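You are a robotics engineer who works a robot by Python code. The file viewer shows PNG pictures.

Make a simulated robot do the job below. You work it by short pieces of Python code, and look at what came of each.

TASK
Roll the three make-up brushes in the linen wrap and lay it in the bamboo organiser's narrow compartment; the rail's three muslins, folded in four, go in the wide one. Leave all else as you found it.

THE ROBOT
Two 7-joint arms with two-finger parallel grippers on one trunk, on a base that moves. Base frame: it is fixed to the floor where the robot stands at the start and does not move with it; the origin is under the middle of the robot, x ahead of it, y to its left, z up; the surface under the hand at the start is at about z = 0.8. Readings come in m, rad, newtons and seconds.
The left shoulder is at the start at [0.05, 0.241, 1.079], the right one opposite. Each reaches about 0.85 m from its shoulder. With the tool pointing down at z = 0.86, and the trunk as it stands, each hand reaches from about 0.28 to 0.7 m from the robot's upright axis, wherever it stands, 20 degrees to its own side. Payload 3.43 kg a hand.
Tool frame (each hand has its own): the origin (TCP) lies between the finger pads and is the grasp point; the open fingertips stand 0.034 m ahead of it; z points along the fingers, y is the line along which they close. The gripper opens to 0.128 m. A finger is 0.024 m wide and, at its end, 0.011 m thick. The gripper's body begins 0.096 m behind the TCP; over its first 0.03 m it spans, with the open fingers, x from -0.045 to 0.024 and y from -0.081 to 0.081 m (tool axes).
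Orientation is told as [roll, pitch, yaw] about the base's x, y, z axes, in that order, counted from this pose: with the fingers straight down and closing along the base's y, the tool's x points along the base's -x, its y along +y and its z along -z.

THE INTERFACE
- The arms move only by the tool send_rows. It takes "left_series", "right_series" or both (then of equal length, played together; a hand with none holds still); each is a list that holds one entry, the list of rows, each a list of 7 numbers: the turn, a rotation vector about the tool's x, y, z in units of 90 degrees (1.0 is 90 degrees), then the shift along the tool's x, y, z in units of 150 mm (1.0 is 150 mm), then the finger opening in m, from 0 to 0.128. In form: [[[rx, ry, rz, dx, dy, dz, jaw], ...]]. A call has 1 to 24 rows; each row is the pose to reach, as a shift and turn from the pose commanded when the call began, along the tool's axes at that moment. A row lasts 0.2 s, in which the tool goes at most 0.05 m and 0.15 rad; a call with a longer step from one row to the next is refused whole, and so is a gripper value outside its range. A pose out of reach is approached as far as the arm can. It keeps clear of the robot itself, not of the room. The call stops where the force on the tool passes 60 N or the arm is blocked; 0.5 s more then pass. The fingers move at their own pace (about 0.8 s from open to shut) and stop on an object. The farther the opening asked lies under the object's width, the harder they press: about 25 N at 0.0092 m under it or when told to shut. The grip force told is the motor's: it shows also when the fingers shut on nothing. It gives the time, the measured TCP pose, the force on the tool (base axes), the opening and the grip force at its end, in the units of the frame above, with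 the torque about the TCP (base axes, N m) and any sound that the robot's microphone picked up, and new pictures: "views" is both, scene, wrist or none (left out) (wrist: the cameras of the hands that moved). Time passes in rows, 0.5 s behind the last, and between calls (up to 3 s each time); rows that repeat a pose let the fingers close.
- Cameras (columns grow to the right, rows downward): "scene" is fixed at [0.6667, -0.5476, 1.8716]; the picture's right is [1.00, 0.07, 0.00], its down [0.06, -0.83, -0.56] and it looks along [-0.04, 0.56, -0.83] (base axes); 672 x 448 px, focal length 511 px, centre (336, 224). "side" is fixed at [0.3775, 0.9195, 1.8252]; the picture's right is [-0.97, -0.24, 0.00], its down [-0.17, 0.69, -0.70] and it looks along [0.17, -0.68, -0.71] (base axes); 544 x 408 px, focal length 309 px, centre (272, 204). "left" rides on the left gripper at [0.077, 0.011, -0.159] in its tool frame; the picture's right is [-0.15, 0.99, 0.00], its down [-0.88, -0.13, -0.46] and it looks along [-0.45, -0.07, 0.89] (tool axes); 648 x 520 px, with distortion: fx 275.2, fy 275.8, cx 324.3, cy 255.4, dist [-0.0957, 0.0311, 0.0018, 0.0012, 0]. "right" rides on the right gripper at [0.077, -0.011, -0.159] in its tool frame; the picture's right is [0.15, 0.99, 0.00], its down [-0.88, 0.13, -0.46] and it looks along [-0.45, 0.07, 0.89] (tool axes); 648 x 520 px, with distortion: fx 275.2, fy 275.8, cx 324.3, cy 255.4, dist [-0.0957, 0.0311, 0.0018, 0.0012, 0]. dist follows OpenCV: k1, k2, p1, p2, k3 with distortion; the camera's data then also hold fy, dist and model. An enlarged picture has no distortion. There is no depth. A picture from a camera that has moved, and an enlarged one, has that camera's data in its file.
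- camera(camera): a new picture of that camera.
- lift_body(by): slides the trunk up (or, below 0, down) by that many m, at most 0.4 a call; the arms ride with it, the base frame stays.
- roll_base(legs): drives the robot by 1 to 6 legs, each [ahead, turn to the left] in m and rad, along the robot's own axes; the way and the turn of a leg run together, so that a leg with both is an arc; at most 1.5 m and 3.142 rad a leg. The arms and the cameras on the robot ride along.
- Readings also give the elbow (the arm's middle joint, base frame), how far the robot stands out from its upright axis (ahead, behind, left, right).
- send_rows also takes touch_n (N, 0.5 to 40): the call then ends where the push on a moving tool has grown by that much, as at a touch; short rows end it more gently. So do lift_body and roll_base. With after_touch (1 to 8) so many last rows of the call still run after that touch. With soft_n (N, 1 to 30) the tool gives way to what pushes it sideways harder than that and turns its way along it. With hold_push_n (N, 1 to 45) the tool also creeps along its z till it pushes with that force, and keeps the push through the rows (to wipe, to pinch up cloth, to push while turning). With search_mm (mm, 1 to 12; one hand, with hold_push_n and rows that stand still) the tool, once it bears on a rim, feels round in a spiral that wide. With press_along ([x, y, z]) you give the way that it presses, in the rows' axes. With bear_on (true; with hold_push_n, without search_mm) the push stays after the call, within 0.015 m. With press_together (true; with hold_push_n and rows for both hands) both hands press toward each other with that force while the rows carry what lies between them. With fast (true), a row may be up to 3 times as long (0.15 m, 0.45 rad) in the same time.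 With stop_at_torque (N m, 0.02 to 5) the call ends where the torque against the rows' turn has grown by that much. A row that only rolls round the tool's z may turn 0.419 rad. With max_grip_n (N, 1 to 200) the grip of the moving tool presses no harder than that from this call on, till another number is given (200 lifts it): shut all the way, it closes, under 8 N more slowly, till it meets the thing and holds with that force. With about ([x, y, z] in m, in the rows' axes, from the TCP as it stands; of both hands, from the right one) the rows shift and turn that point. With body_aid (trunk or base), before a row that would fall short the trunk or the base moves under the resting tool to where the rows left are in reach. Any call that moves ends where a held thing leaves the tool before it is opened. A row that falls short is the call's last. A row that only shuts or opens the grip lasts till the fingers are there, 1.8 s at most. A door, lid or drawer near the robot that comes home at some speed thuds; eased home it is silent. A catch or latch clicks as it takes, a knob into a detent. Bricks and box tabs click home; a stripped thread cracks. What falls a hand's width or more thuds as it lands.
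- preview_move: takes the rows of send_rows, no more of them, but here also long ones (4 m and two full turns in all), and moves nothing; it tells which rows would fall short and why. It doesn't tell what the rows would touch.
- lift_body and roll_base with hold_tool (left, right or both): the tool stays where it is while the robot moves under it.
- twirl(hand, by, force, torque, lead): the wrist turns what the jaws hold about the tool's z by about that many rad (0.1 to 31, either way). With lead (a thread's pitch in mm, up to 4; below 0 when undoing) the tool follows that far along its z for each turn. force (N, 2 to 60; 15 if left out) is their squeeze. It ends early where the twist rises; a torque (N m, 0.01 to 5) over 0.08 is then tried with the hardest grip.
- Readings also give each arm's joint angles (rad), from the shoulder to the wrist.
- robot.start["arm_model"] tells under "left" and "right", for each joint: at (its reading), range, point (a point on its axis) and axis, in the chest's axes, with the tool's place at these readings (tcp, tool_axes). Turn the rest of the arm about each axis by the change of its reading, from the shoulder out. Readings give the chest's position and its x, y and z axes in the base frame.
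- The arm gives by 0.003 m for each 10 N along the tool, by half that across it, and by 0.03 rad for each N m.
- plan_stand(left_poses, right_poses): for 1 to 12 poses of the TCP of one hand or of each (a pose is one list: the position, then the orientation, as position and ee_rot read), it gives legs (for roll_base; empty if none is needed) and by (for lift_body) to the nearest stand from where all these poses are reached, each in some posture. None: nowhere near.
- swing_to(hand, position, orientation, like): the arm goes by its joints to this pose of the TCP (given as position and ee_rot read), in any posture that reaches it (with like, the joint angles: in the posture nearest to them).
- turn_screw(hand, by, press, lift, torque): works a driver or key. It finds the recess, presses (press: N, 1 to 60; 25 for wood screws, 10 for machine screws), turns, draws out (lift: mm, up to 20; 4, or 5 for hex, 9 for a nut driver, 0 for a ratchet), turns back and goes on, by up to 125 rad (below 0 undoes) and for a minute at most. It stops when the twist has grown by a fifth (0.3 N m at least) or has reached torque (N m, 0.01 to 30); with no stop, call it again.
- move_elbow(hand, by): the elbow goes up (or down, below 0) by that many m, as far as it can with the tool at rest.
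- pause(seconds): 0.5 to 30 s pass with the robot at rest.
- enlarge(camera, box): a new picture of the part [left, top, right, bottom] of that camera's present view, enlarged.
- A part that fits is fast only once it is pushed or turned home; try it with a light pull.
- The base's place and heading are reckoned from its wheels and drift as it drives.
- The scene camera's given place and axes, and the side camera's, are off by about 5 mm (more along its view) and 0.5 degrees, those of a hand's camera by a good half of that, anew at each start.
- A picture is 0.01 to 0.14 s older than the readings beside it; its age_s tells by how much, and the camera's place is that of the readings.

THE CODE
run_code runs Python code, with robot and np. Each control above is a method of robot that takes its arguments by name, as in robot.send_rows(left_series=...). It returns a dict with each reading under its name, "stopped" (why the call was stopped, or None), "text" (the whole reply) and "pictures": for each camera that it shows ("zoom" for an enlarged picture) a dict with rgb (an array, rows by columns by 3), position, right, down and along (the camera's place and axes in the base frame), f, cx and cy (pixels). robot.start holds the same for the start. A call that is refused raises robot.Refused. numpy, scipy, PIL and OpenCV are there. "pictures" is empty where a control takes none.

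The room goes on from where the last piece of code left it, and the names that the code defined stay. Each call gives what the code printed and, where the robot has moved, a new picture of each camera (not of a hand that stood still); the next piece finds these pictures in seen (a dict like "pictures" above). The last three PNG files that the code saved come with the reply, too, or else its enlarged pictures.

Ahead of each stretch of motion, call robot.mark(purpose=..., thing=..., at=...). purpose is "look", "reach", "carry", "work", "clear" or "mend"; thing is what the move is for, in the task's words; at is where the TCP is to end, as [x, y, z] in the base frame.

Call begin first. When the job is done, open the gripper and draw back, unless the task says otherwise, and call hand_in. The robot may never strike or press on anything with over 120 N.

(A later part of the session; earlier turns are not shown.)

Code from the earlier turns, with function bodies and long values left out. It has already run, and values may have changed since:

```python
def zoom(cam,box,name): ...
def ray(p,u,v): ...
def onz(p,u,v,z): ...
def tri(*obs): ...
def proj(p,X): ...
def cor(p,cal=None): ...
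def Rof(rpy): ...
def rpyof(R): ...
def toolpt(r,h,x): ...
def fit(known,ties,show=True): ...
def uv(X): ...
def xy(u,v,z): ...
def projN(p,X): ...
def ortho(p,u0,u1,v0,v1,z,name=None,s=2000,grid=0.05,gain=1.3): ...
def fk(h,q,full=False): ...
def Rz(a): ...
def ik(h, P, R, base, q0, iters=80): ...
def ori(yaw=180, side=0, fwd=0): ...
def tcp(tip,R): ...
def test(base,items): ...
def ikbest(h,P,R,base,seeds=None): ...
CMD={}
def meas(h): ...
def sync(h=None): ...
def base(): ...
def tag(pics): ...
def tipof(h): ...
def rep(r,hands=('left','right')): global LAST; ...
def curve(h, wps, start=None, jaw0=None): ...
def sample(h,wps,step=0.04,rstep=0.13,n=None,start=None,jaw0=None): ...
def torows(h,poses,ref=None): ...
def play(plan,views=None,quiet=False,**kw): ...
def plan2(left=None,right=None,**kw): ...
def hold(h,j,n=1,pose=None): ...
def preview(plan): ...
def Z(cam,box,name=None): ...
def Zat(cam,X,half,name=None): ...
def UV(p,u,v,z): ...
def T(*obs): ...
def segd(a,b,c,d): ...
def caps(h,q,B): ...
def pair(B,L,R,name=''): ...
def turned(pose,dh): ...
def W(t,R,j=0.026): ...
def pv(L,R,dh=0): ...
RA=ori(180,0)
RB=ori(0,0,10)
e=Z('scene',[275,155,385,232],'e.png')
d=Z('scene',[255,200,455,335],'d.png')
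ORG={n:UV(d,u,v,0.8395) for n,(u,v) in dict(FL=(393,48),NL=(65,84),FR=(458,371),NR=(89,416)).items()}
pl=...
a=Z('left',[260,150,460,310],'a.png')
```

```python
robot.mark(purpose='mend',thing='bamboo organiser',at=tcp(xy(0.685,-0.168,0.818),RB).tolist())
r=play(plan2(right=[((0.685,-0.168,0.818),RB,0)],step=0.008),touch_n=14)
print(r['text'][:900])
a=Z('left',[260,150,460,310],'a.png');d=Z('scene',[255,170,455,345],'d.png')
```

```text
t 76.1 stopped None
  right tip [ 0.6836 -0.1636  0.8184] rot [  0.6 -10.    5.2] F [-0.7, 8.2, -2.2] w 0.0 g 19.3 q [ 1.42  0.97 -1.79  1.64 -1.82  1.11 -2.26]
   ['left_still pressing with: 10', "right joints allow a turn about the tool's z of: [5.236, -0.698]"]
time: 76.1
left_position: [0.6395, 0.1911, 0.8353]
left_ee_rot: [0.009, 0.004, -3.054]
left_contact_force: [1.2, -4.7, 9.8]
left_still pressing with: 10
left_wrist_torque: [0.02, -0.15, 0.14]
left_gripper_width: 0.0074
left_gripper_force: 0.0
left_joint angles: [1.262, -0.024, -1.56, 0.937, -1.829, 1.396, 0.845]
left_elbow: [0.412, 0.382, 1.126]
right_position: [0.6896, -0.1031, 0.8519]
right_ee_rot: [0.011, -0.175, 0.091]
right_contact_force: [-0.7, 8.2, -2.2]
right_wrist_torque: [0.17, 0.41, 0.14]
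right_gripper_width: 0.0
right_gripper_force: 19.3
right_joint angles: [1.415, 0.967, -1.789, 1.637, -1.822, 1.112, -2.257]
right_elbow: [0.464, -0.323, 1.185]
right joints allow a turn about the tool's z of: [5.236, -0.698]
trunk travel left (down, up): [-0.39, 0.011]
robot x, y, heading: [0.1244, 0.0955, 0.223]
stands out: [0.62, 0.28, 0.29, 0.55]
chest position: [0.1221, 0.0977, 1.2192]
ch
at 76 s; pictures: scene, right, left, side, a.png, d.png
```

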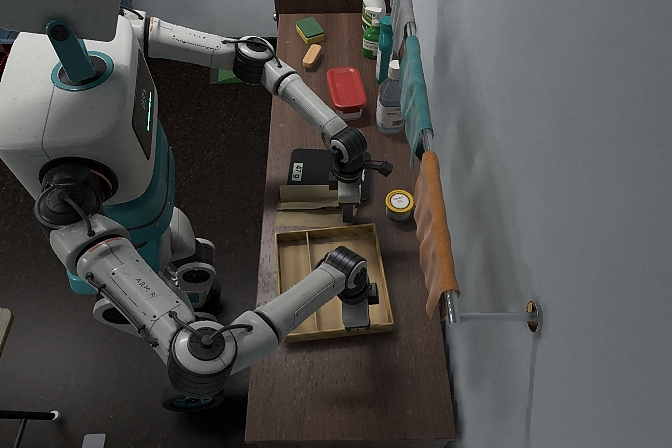

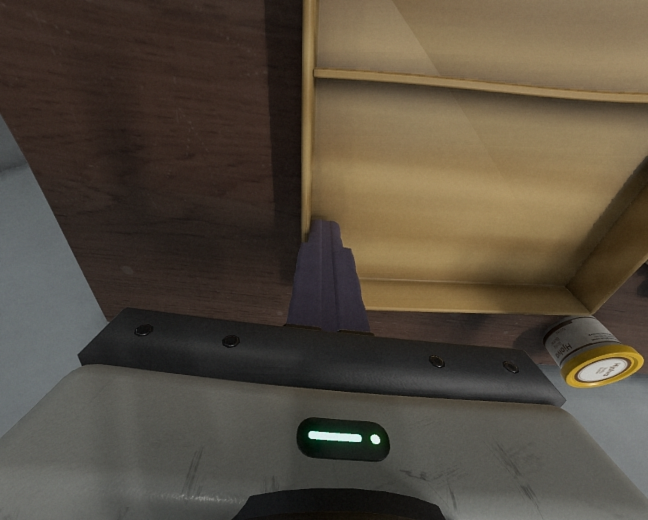

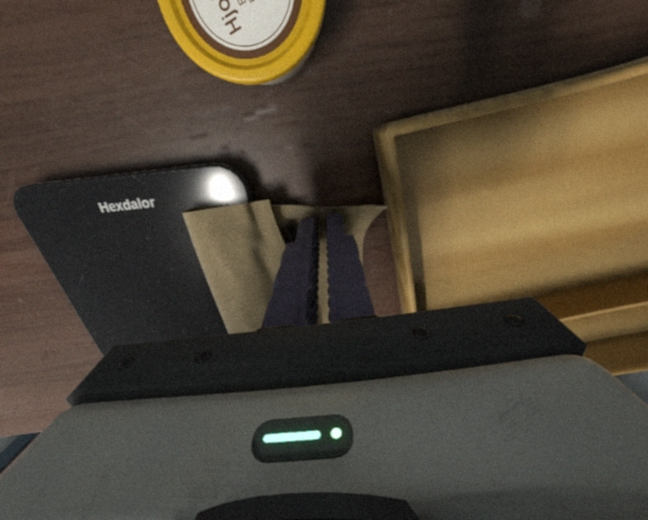

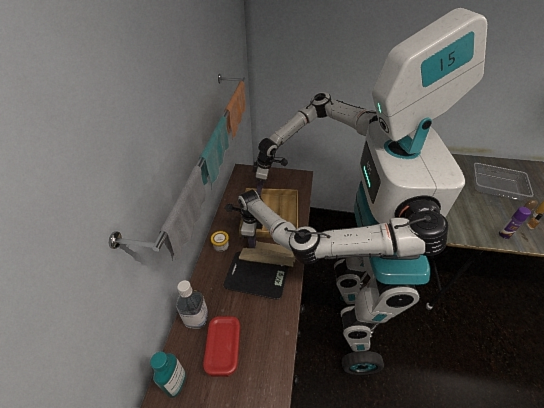

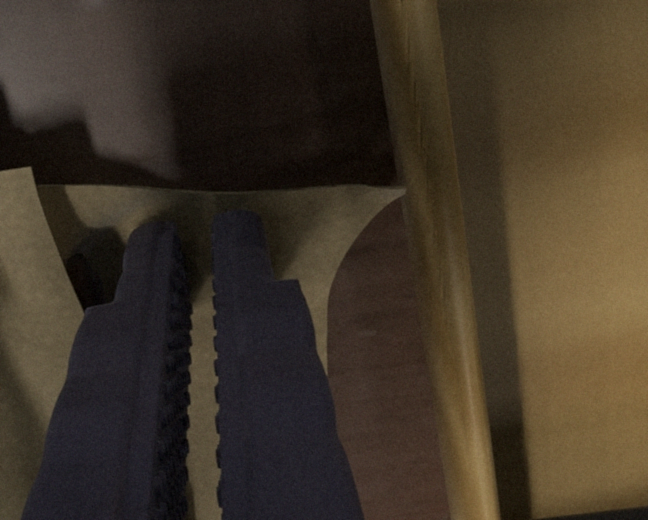

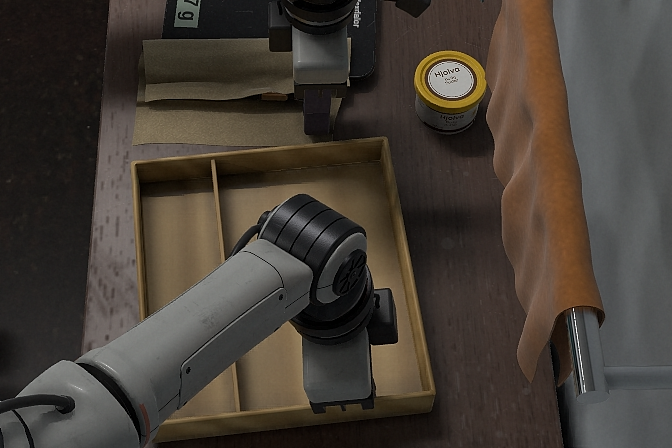

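```python
a=Z('left',[350,170,430,240],'a.png');d=Z('scene',[325,205,385,245],'d.png');c=Z('side',[232,218,277,252],'c.png')
```

```text
at 76 s; pictures: a.png, d.png, c.png
```

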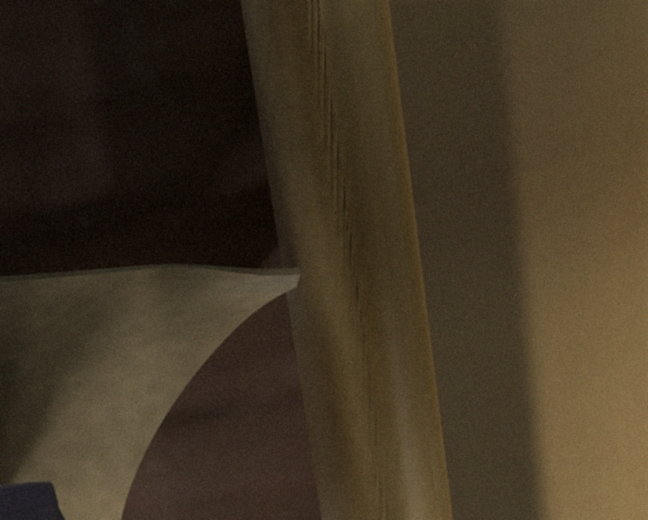

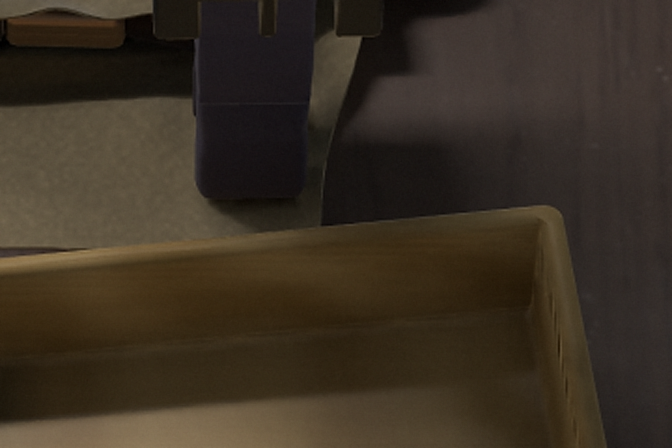

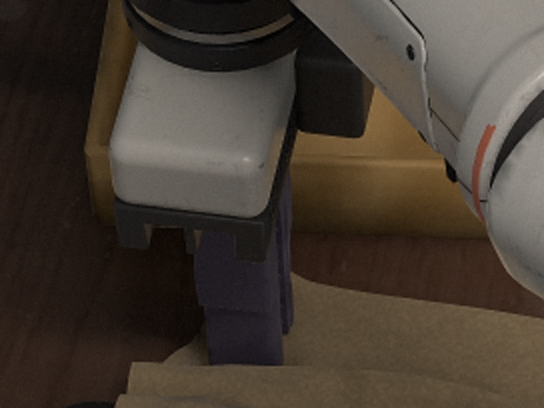

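```python
sync('right')
RB=ori(0,0,6)
robot.mark(purpose='reach',thing='linen wrap',at=tcp(xy(0.498,0.131,0.815),RB).tolist())
pl=plan2(right=[((0.682,-0.145,0.825),ori(0,0,10),0),((0.66,-0.11,0.862),ori(0,0,10),0.004),((0.53,0.06,0.872),RB,0.016),((0.499,0.128,0.85),RB,0.016),((0.498,0.131,0.818),RB,0.016)],step=0.036)
n=len(pl['right']);sync('left')
pl['left']=hold('left',0.008,3)+sample('left',[((0.655,0.133,0.815),RA,0.016)],n=4)
r=play(pl)
a=Z('left',[260,150,440,300],'a.png');b=Z('right',[250,150,470,320],'b.png');e=Z('scene',[275,165,385,242],'e.png')
```

```text
t 79.1 stopped None
  right tip [0.5009 0.1278 0.8137] rot [-0.8 -6.1  5. ] F [1.4, 0.5, -0.7] w 0.017 g 0.0 q [ 1.37  0.23 -1.82  1.83 -1.94  1.38 -1.33]
  left tip [0.6542 0.1369 0.8093] rot [  -0.5   -0.3 -174.5] F [0.2, -0.7, -0.7] w 0.0148 g 0.2 q [ 1.28 -0.02 -1.56  0.94 -1.82  1.43  0.86]
   ["left joints allow a turn about the tool's z of: [3.84, -2.269]", "right joints allow a turn about the tool's z of: [4.887, -1.745]"]
  resync left [-0.001   0.0035 -0.0057]
at 79 s; pictures: scene, right, left, side, a.png, b.png, e.png
```

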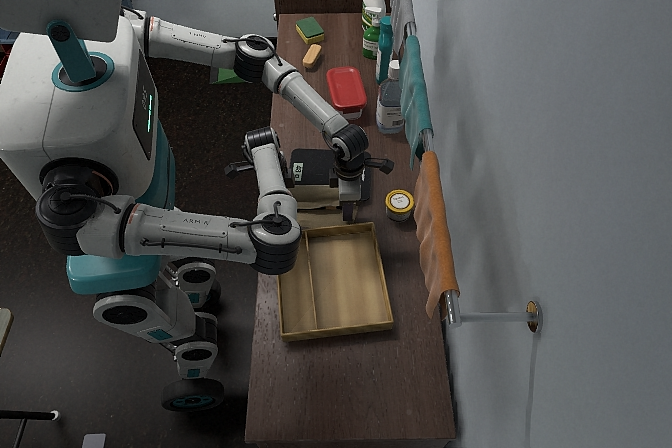

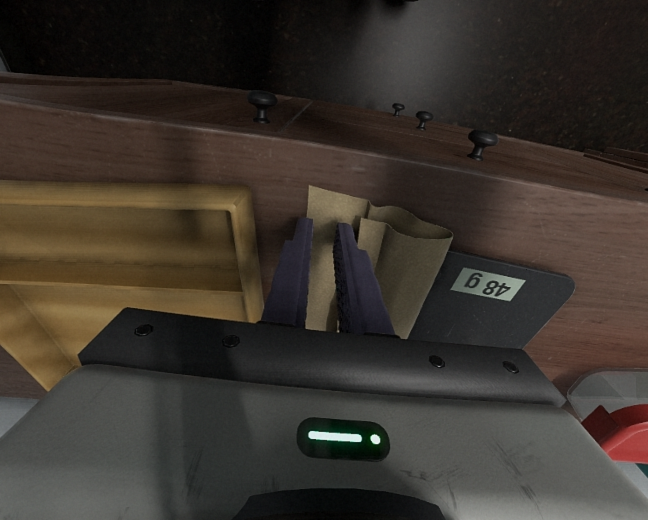

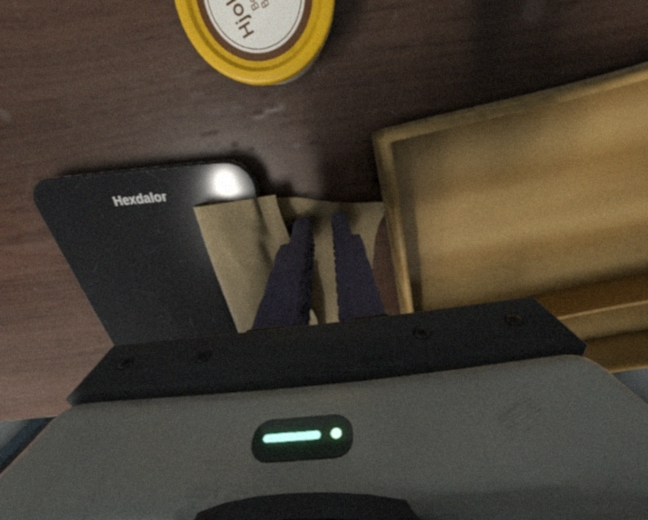

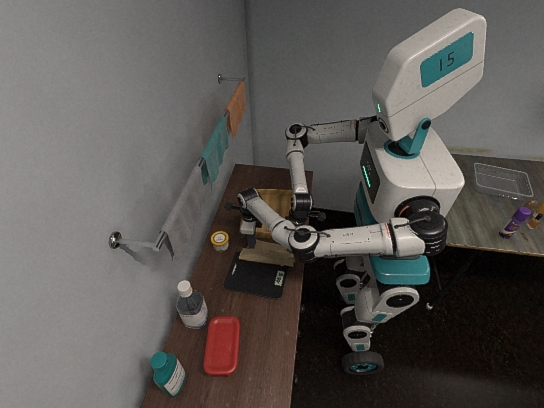

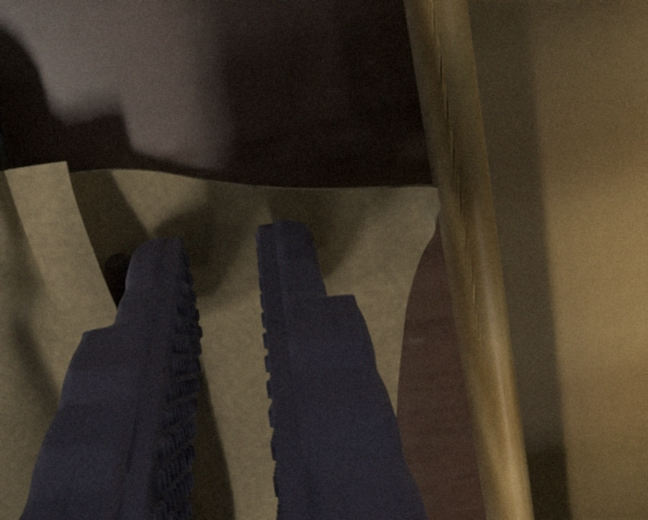

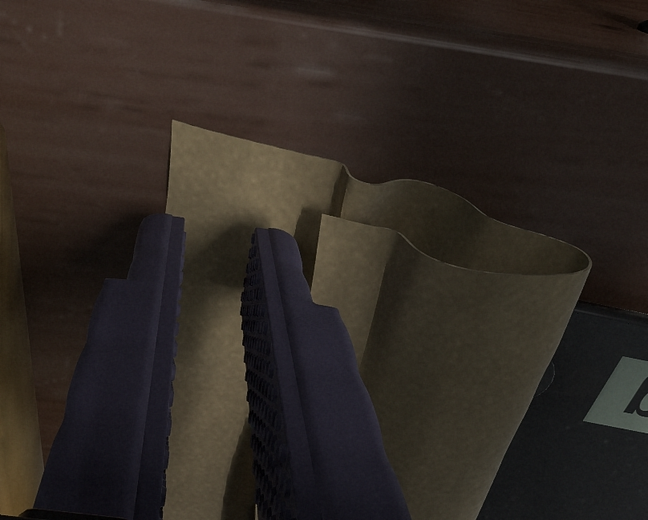

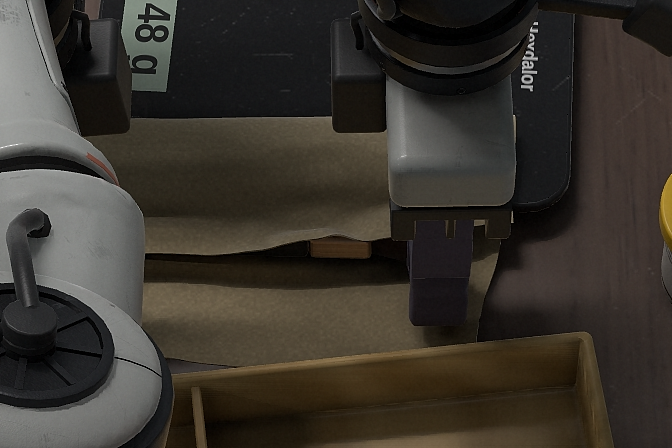

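```python
sync()
print([UV(a,u,v,0.802) for u,v in [(437,188),(432,235),(408,290),(398,400),(260,185)]])
print([UV(b,u,v,0.802) for u,v in [(173,121),(167,205),(343,163)]], UV(b,321,215,0.82),UV(b,590,263,0.825))
print([UV(e,u,v,0.802) for u,v in [(170,358),(240,366),(480,335)]],UV(e,340,257,0.812),UV(e,200,284,0.803))
```

```text
[array([0.6666, 0.0893, 0.802 ]), array([0.6561, 0.0908, 0.802 ]), array([0.6437, 0.0967, 0.802 ]), array([0.6153, 0.1007, 0.802 ]), array([0.6725, 0.1269, 0.802 ])]
[array([0.4682, 0.1125, 0.802 ]), array([0.4916, 0.1135, 0.802 ]), array([0.4728, 0.1577, 0.802 ])] [0.4802 0.1517 0.82  ] [0.4808 0.2189 0.825 ]
[array([0.5377, 0.1097, 0.802 ]), array([0.5679, 0.105 , 0.802 ]), array([0.672 , 0.1191, 0.802 ])] [0.6117 0.1547 0.812 ] [0.5501 0.1478 0.803 ]
at 79 s; pictures: none, as the robot has not moved
```

```python
robot.mark(purpose='reach',thing='linen wrap',at=tcp(xy(0.652,0.1165,0.801),RA).tolist())
pl=plan2(left=[((0.652,0.119,0.811),RA,0.019),((0.652,0.1165,0.805),RA,0.019)],right=[((0.497,0.126,0.806),RB,0.019)],step=0.009)
r=play(pl,quiet=True)
def pinch(hands,j,push=5,n=3):
    r=play({h:hold(h,j,n)+hold(h,0.0,2) for h in hands},hold_push_n=push)
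    for h in hands:
        P,R=CMD[h];CMD[h]=(P+R[:,2]*0.0005*push,R)
    return r
r=pinch(['left','right'],0.019)
a=Z('left',[240,150,420,300],'a.png');b=Z('right',[250,150,470,320],'b.png');e=Z('scene',[275,165,385,242],'e.png')
```

```text
t 80.3 stopped None
   ["left joints allow a turn about the tool's z of: [3.84, -2.269]", "right joints allow a turn about the tool's z of: [4.887, -1.745]"]
t 86.2 stopped None
  left tip [0.6521 0.1147 0.8015] rot [   0.3    0.  -175.2] F [-0.1, -0.9, 4.9] w 0.002 g 6.6 q [ 1.26 -0.08 -1.56  0.89 -1.83  1.4   0.85]
  right tip [0.4975 0.1266 0.8019] rot [ 0.6 -6.1  4.9] F [1.1, 0.2, 4.9] w 0.0017 g 21.9 q [ 1.35  0.25 -1.83  1.84 -1.98  1.35 -1.32]
   ['left_mean force: [-0.15, -0.88, 4.63]', 'right_mean force: [1.07, 0.23, 4.49]', "left joints allow a turn about the tool's z of: [3.84, -2.269]", "right joints allow a turn about the tool's z of: [5.061, -1.745]"]
  resync left [ 0.0002 -0.0016 -0.0035]
  resync right [ 0.0004  0.0003 -0.0041]
at 86 s; pictures: scene, right, left, side, a.png, b.png, e.png
```

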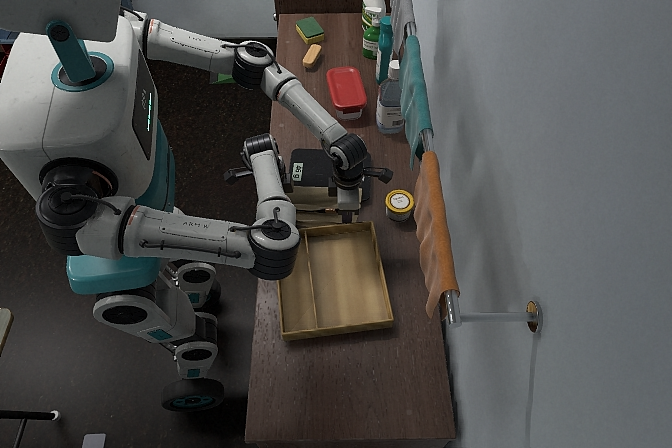

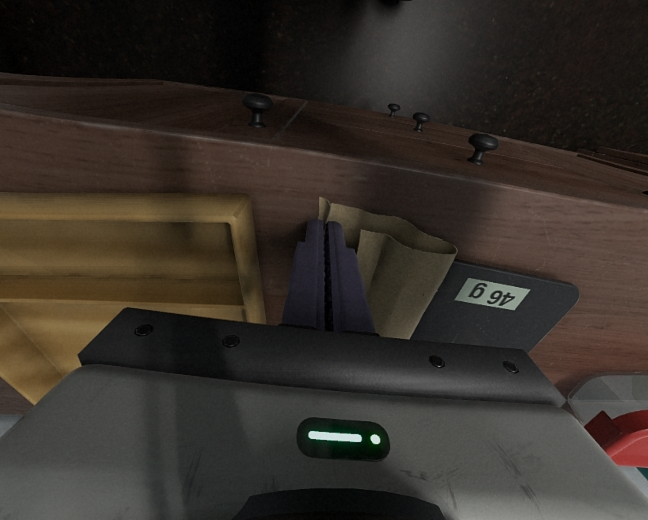

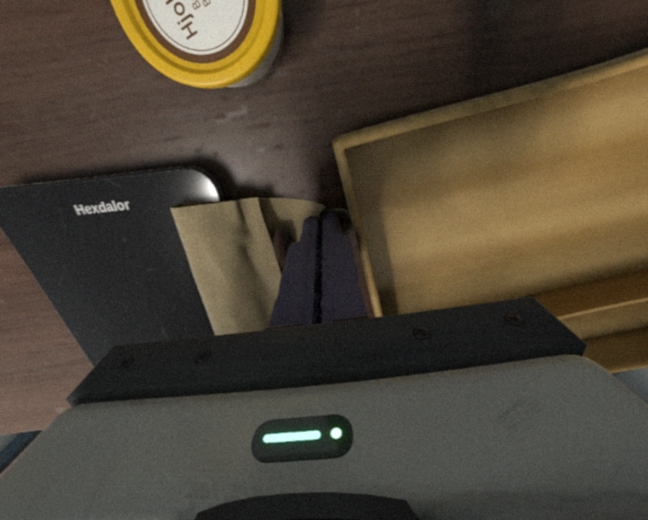

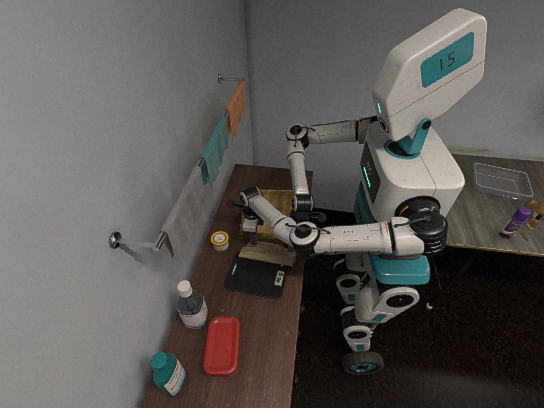

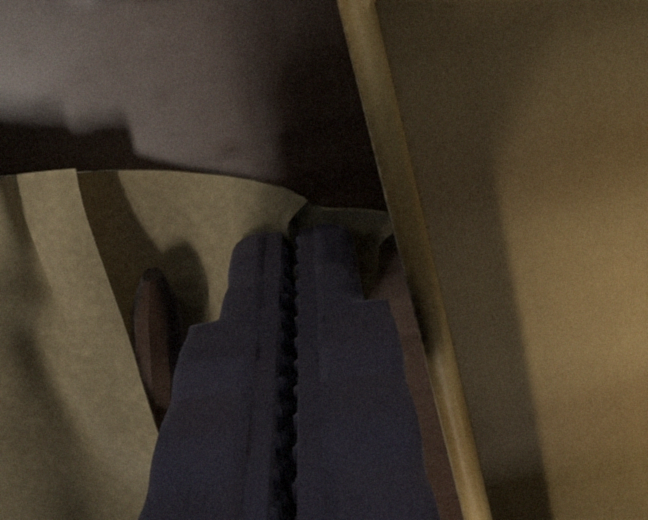

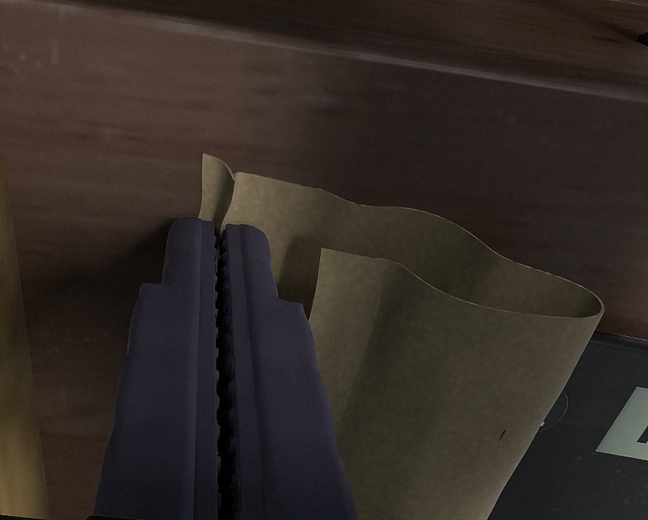

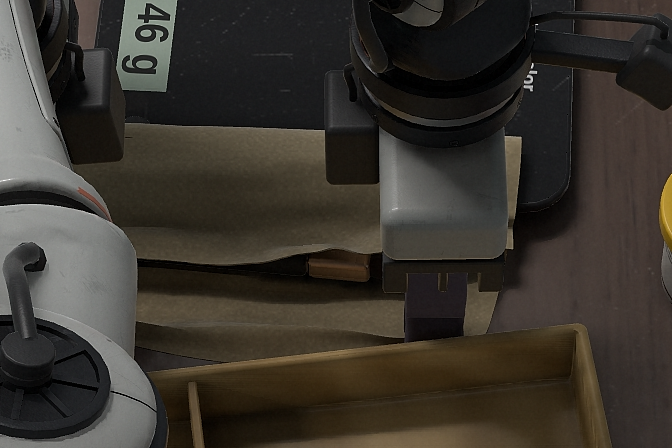

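```python
robot.mark(purpose='work',thing='linen wrap',at=tcp(xy(0.652,0.12,0.856),RA).tolist())
pl=plan2(left=[((0.652,0.115,0.83),RA,0),((0.652,0.119,0.857),RA,0)],right=[((0.496,0.129,0.83),RB,0),((0.496,0.134,0.855),RB,0)],step=0.010)
r=play(pl)
a=Z('left',[220,140,420,300],'a.png');b=Z('right',[250,130,470,300],'b.png');e=Z('side',[225,220,305,285],'e.png')
```

```text
t 88.1 stopped None
  left tip [0.6523 0.1204 0.8574] rot [  -0.3   -0.1 -174.7] F [-0.4, -0.1, -0.1] w 0.002 g 7.3 q [ 1.35 -0.04 -1.52  1.   -1.78  1.5   0.91]
  right tip [0.4963 0.133  0.8543] rot [-0.1 -6.   5. ] F [1.7, 0.7, -1.8] w 0.0017 g 22.0 q [ 1.44  0.24 -1.75  1.89 -1.86  1.44 -1.31]
   ["left joints allow a turn about the tool's z of: [3.84, -2.094]", "right joints allow a turn about the tool's z of: [4.538, -1.745]"]
at 88 s; pictures: scene, right, left, side, a.png, b.png, e.png
```

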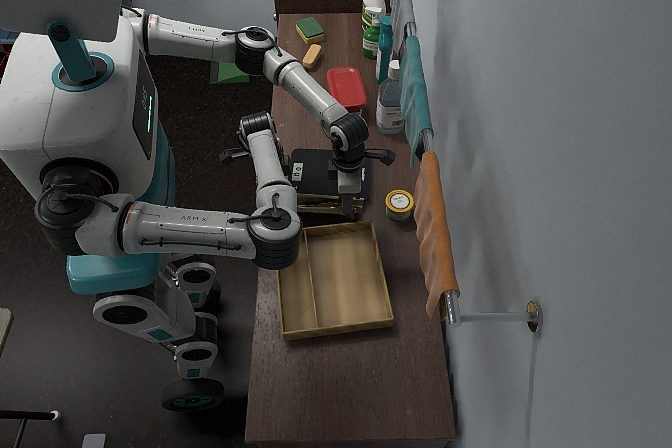

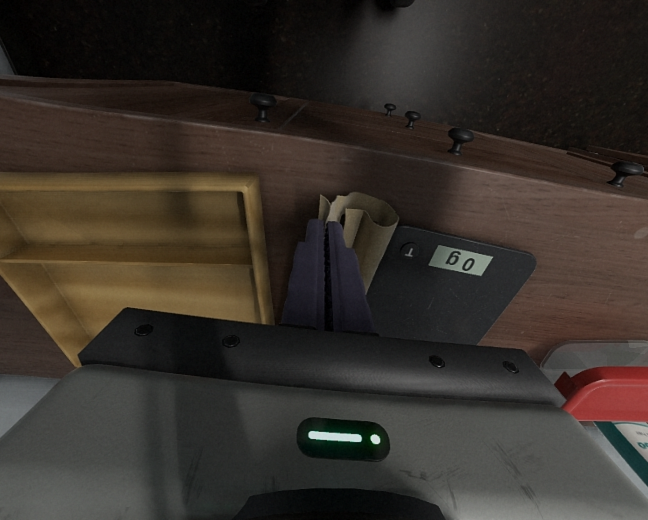

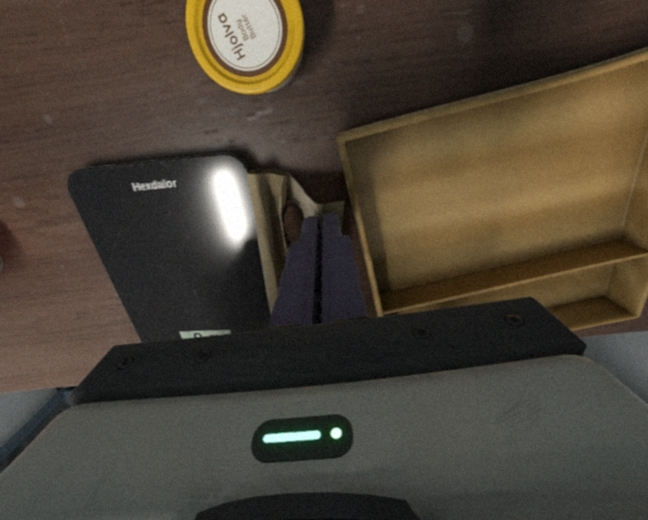

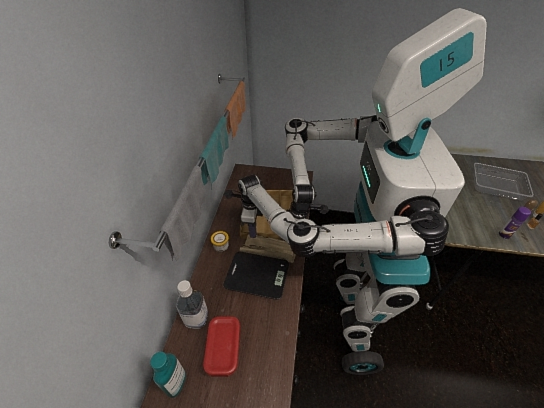

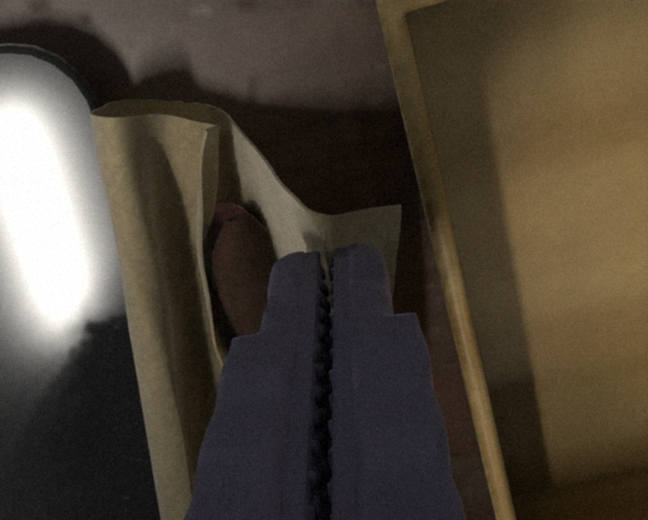

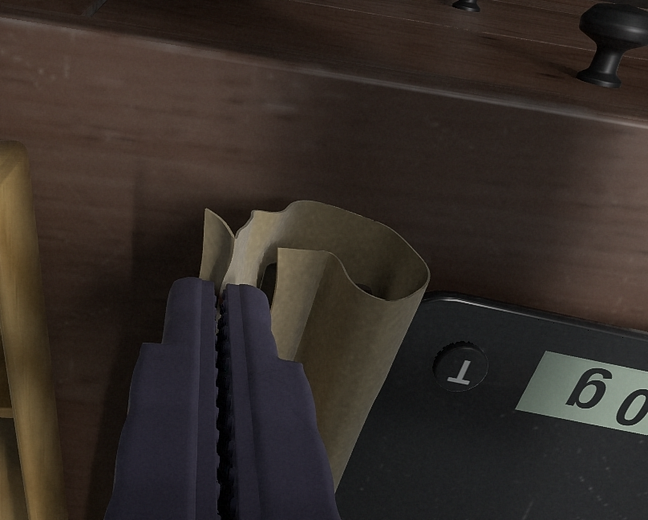

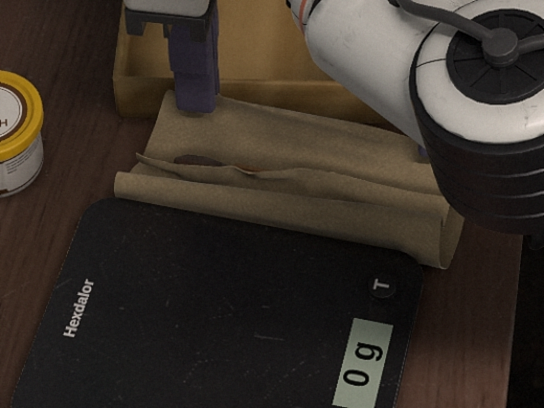

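```python
c=Z('scene',[280,172,370,232],'c.png');b2=Z('right',[310,180,410,260],'b.png');e2=Z('side',[235,230,300,279],'e.png')
print('P1 far corner',T((a,212,126),(e,137,153)))
print('far rear bend',T((a,92,114),(e,115,176)))
print('black tip',T((a,228,205),(e,175,159)))
print('near rear bend',T((b,429,272),(e,441,268)))
print('tail far corner',T((a,401,205),(e,166,91)))
```

```text
P1 far corner (array([0.689 , 0.1463, 0.8221]), [0.0003, 0.0003])
far rear bend (array([0.6971, 0.1728, 0.831 ]), [0.0001, 0.0001])
black tip (array([0.6659, 0.1462, 0.8191]), [0.0015, 0.0015])
near rear bend (array([0.488 , 0.1996, 0.8157]), [0.0018, 0.0018])
tail far corner (array([0.6725, 0.1048, 0.842 ]), [0.0058, 0.0058])
at 88 s; pictures: c.png, b.png, e.png
```

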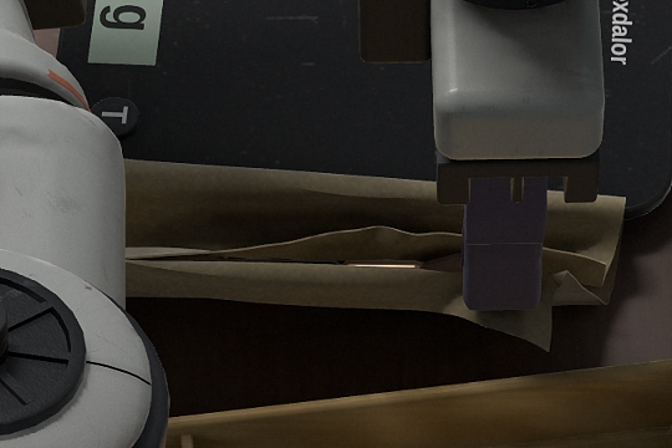

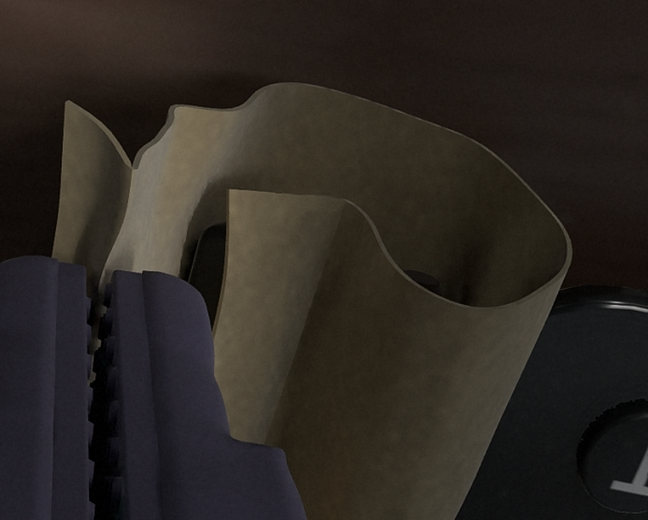

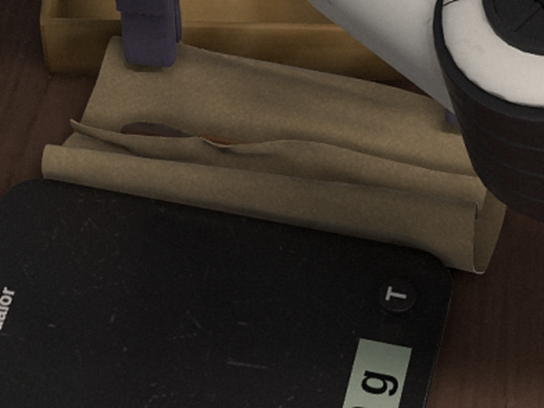

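```python
robot.mark(purpose='mend',thing='linen wrap',at=tcp(xy(0.652,0.112,0.834),RA).tolist())
pl=plan2(left=[((0.652,0.113,0.845),RA,0),((0.652,0.1125,0.832),RA,0)],right=[((0.496,0.115,0.842),RB,0),((0.496,0.105,0.828),RB,0)],step=0.011)
r=play(pl)
a=Z('left',[220,150,380,290],'a.png');b=Z('right',[300,170,440,290],'b.png');e=Z('side',[235,230,300,279],'e.png');c=Z('scene',[280,175,370,235])
```

```text
t 89.4 stopped None
  left tip [0.6516 0.1131 0.832 ] rot [  -0.3   -0.1 -174.7] F [0.3, -1.9, 0.3] w 0.002 g 7.1 q [ 1.31 -0.07 -1.55  0.94 -1.8   1.46  0.89]
  right tip [0.496  0.1042 0.8272] rot [-0.6 -6.   5. ] F [2.5, 0.5, -0.9] w 0.0017 g 22.3 q [ 1.4   0.31 -1.81  1.93 -1.93  1.4  -1.32]
   ["left joints allow a turn about the tool's z of: [3.84, -2.094]", "right joints allow a turn about the tool's z of: [4.712, -1.745]"]
at 90 s; pictures: scene, right, left, side, a.png, b.png, e.png
```

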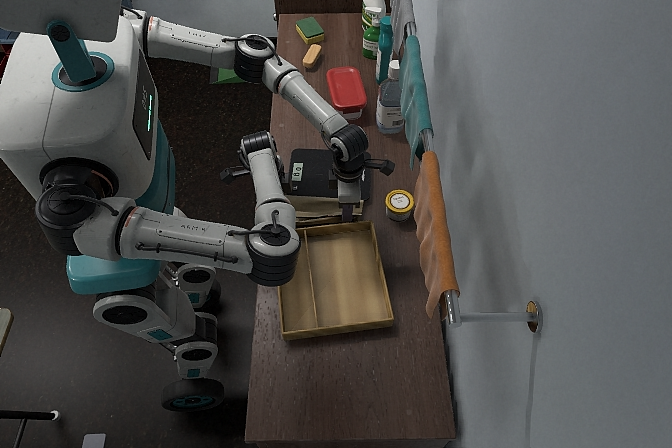

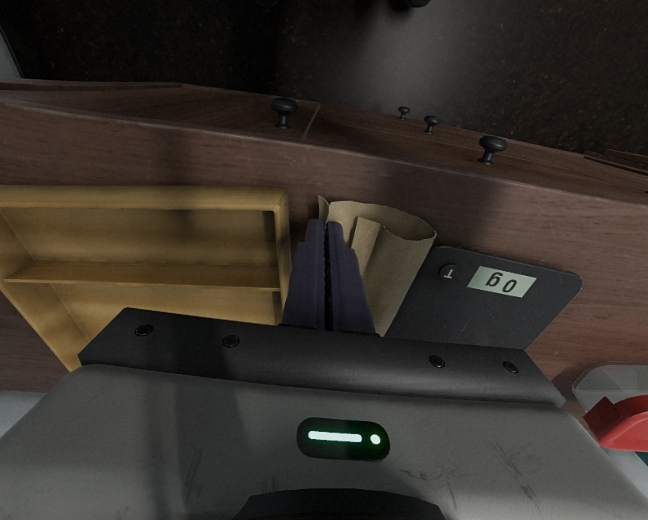

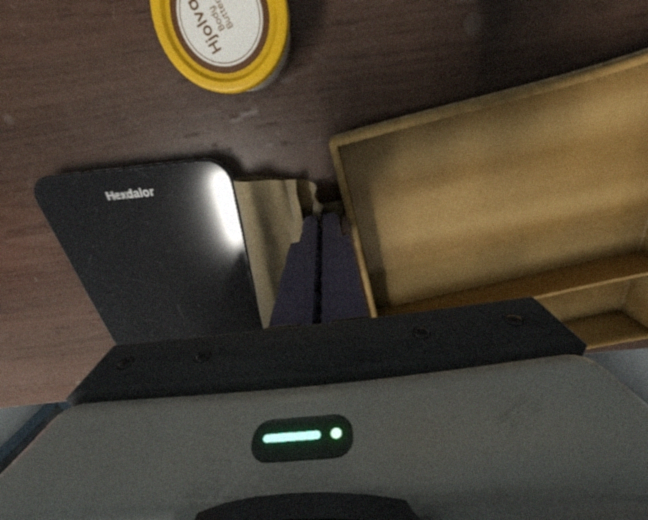

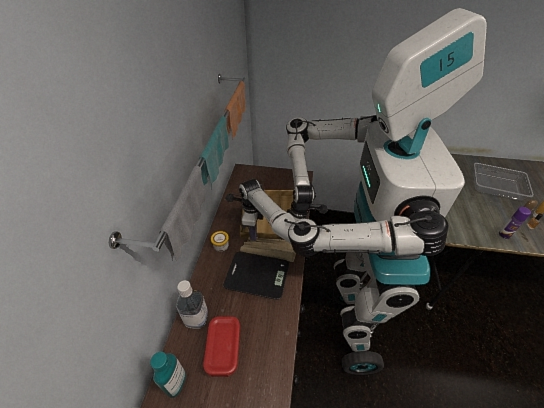

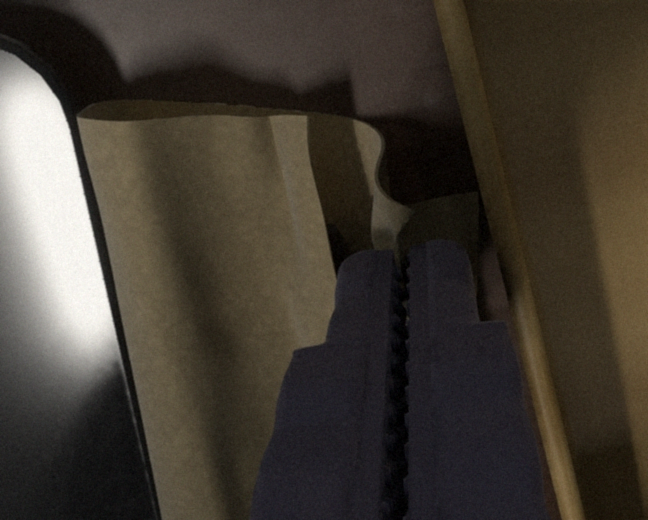

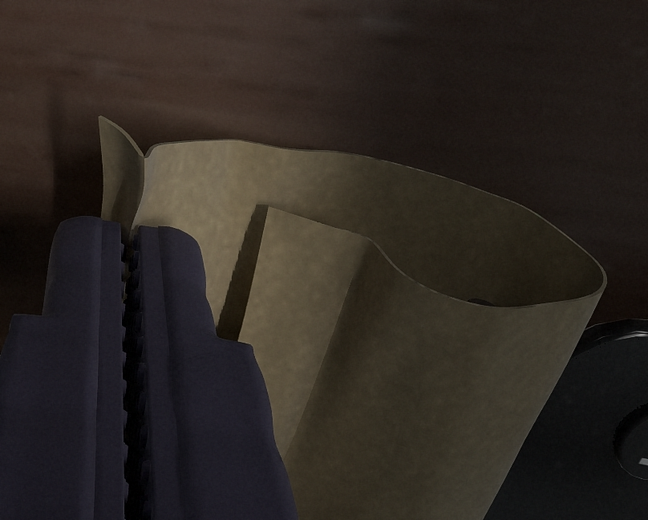

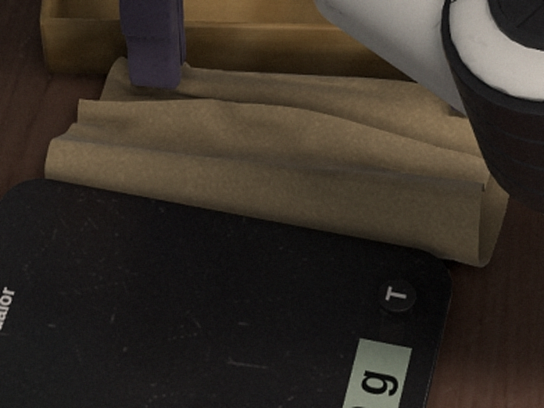

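```python
print('P1 far corner',T((a,307,116),(e,79,101)))
print('far rear bend',T((a,79,116),(e,49,141)))
print('near rear bend',T((b,606,282),(e,484,265)))
print('P1 near corner',UV(b,268,207,0.815),'crease',UV(b,372,240,0.815))
print('P1 edge',[UV(e,u,v,0.818) for u,v in [(200,100),(280,105),(380,138),(460,153)]])
print('rear',[UV(e,u,v,0.82) for u,v in [(150,180),(280,205),(400,228)]])
ortho(c,0.45,0.72,0.06,0.25,0.82,'o.png',s=2600,grid=0.02)
```

```text
P1 far corner (array([0.6894, 0.1297, 0.8157]), [0.0006, 0.0006])
far rear bend (array([0.6965, 0.1686, 0.8324]), [0.0016, 0.0016])
near rear bend (array([0.4851, 0.1952, 0.8164]), [0.0025, 0.0025])
P1 near corner [0.4827 0.1293 0.815 ] crease [0.4864 0.1497 0.815 ]
P1 edge [array([0.6307, 0.1224, 0.818 ]), array([0.5913, 0.1196, 0.818 ]), array([0.5402, 0.1322, 0.818 ]), array([0.5009, 0.1354, 0.818 ])]
rear [array([0.6453, 0.1745, 0.82  ]), array([0.5816, 0.1796, 0.82  ]), array([0.5238, 0.1842, 0.82  ])]
at 90 s; pictures: o.png
```

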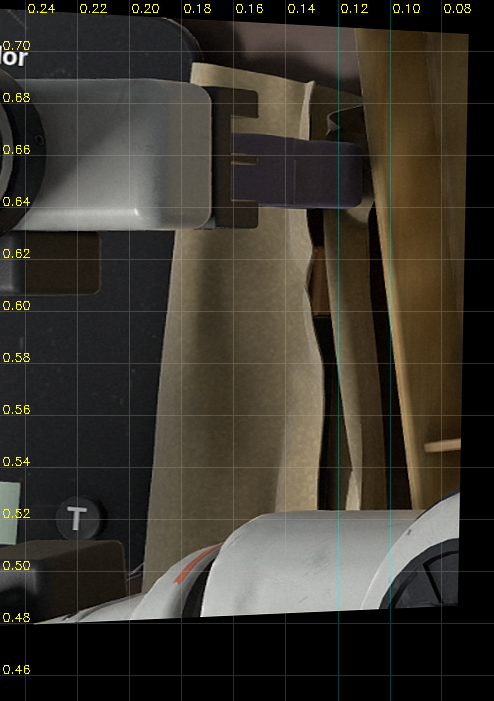

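```python
robot.mark(purpose='work',thing='linen wrap',at=tcp(xy(0.655,0.174,0.835),RA).tolist())
pl=plan2(left=[((0.653,0.119,0.843),RA,0),((0.654,0.143,0.845),RA,0),((0.655,0.174,0.835),RA,0)],
         right=[((0.496,0.118,0.841),RB,0),((0.497,0.150,0.842),RB,0),((0.497,0.186,0.831),RB,0)],step=0.010)
r=play(pl)
a=Z('left',[240,150,420,300],'a.png');b=Z('right',[240,160,400,290],'b.png');c=Z('scene',[275,175,375,242],'c.png');e=Z('side',[235,230,300,279])
```

```text
t 92.3 stopped None
  left tip [0.6544 0.1751 0.835 ] rot [  -0.3   -0.2 -174.7] F [-0.6, -0.8, 0.5] w 0.002 g 6.6 q [ 1.32  0.11 -1.54  1.09 -1.79  1.47  0.86]
  right tip [0.4978 0.1857 0.8294] rot [-0.6 -6.1  5. ] F [2.4, -0.6, -1.3] w 0.0017 g 22.2 q [ 1.38  0.05 -1.77  1.67 -1.88  1.42 -1.33]
   ["left joints allow a turn about the tool's z of: [3.84, -2.443]", "right joints allow a turn about the tool's z of: [4.712, -1.571]"]
at 92 s; pictures: scene, right, left, side, a.png, b.png, c.png
```

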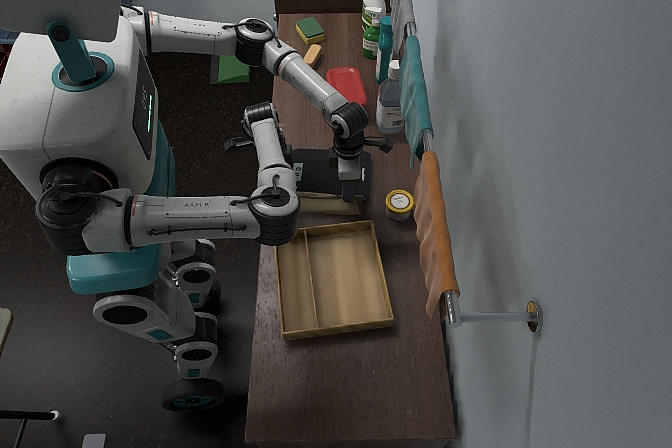

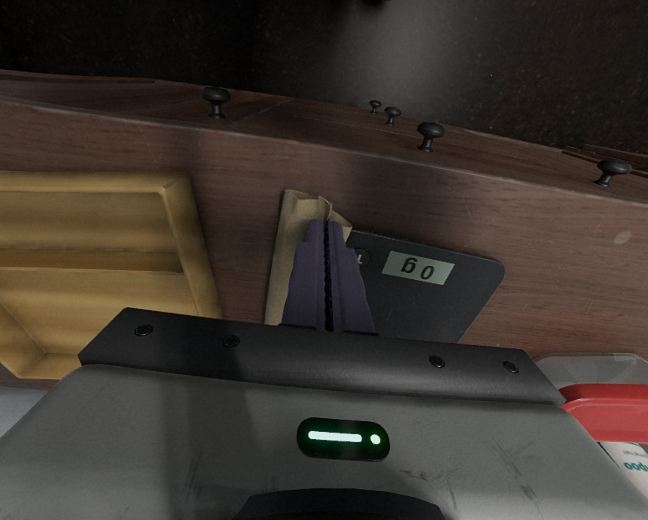

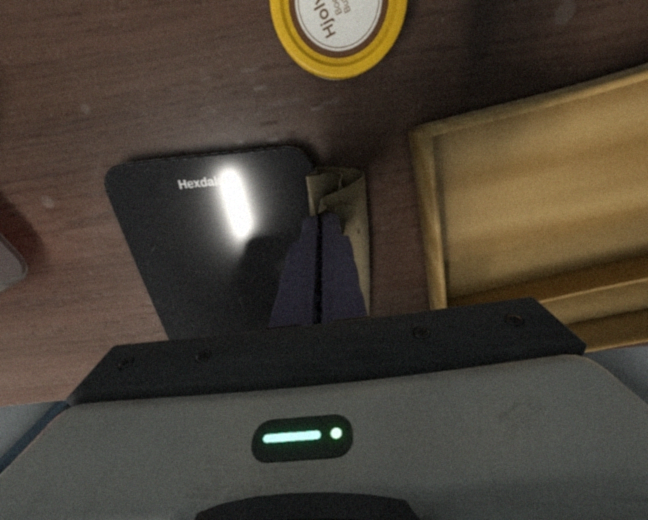

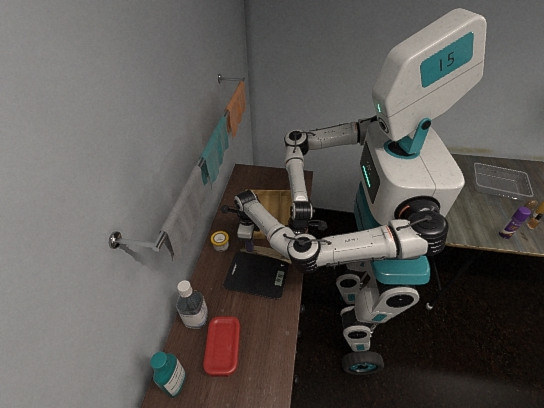

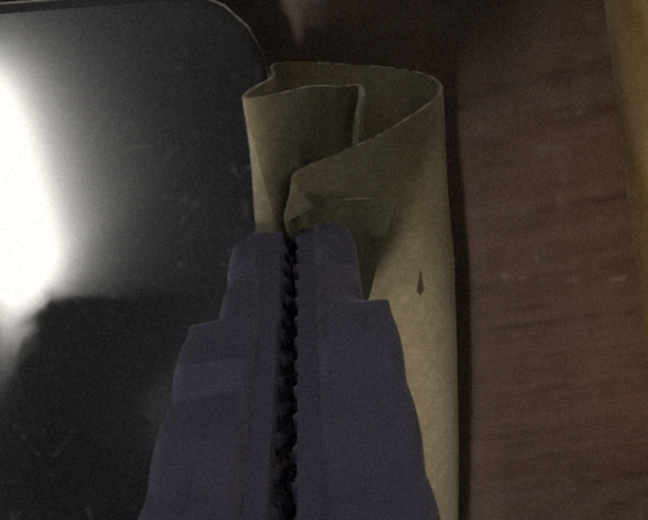

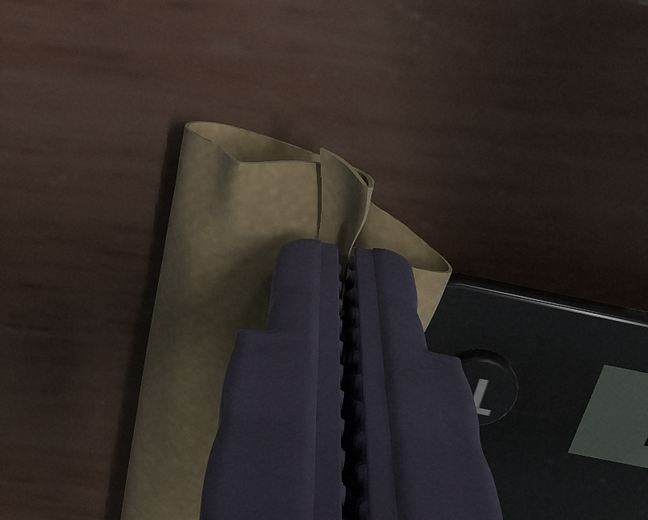

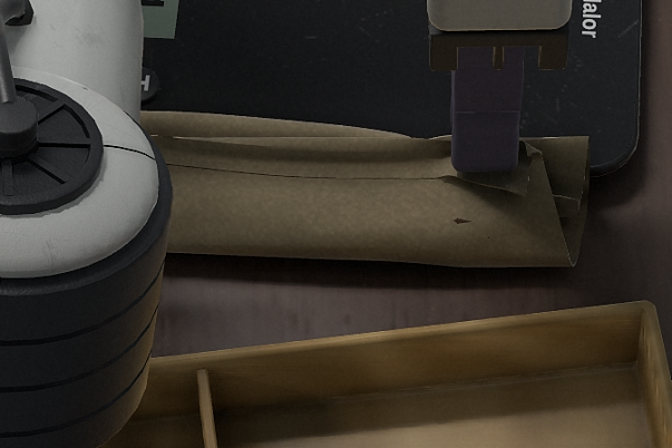

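```python
robot.mark(purpose='mend',thing='linen wrap',at=tcp(xy(0.654,0.113,0.836),RA).tolist())
pl=plan2(left=[((0.655,0.152,0.848),RA,0),((0.655,0.125,0.848),RA,0),((0.655,0.113,0.836),RA,0)],
         right=[((0.498,0.158,0.848),RB,0),((0.498,0.125,0.846),RB,0),((0.498,0.110,0.832),RB,0)],step=0.013)
r=play(pl)
a=Z('left',[220,150,380,290],'a.png');b=Z('right',[300,170,440,290],'b.png');e=Z('side',[235,230,300,279],'e.png');c=Z('scene',[280,175,370,235])
```

```text
t 94.3 stopped None
  left tip [0.6548 0.1142 0.8362] rot [  -0.3   -0.1 -174.7] F [-0.7, -0.7, 1.5] w 0.002 g 6.7 q [ 1.32 -0.08 -1.54  0.92 -1.8   1.46  0.88]
  right tip [0.4982 0.1095 0.831 ] rot [-0.5 -6.   5.1] F [2.0, 0.9, -1.0] w 0.0017 g 21.8 q [ 1.4   0.3  -1.8   1.92 -1.92  1.4  -1.32]
   ["left joints allow a turn about the tool's z of: [3.84, -2.094]", "right joints allow a turn about the tool's z of: [4.712, -1.745]"]
at 94 s; pictures: scene, right, left, side, a.png, b.png, e.png
```

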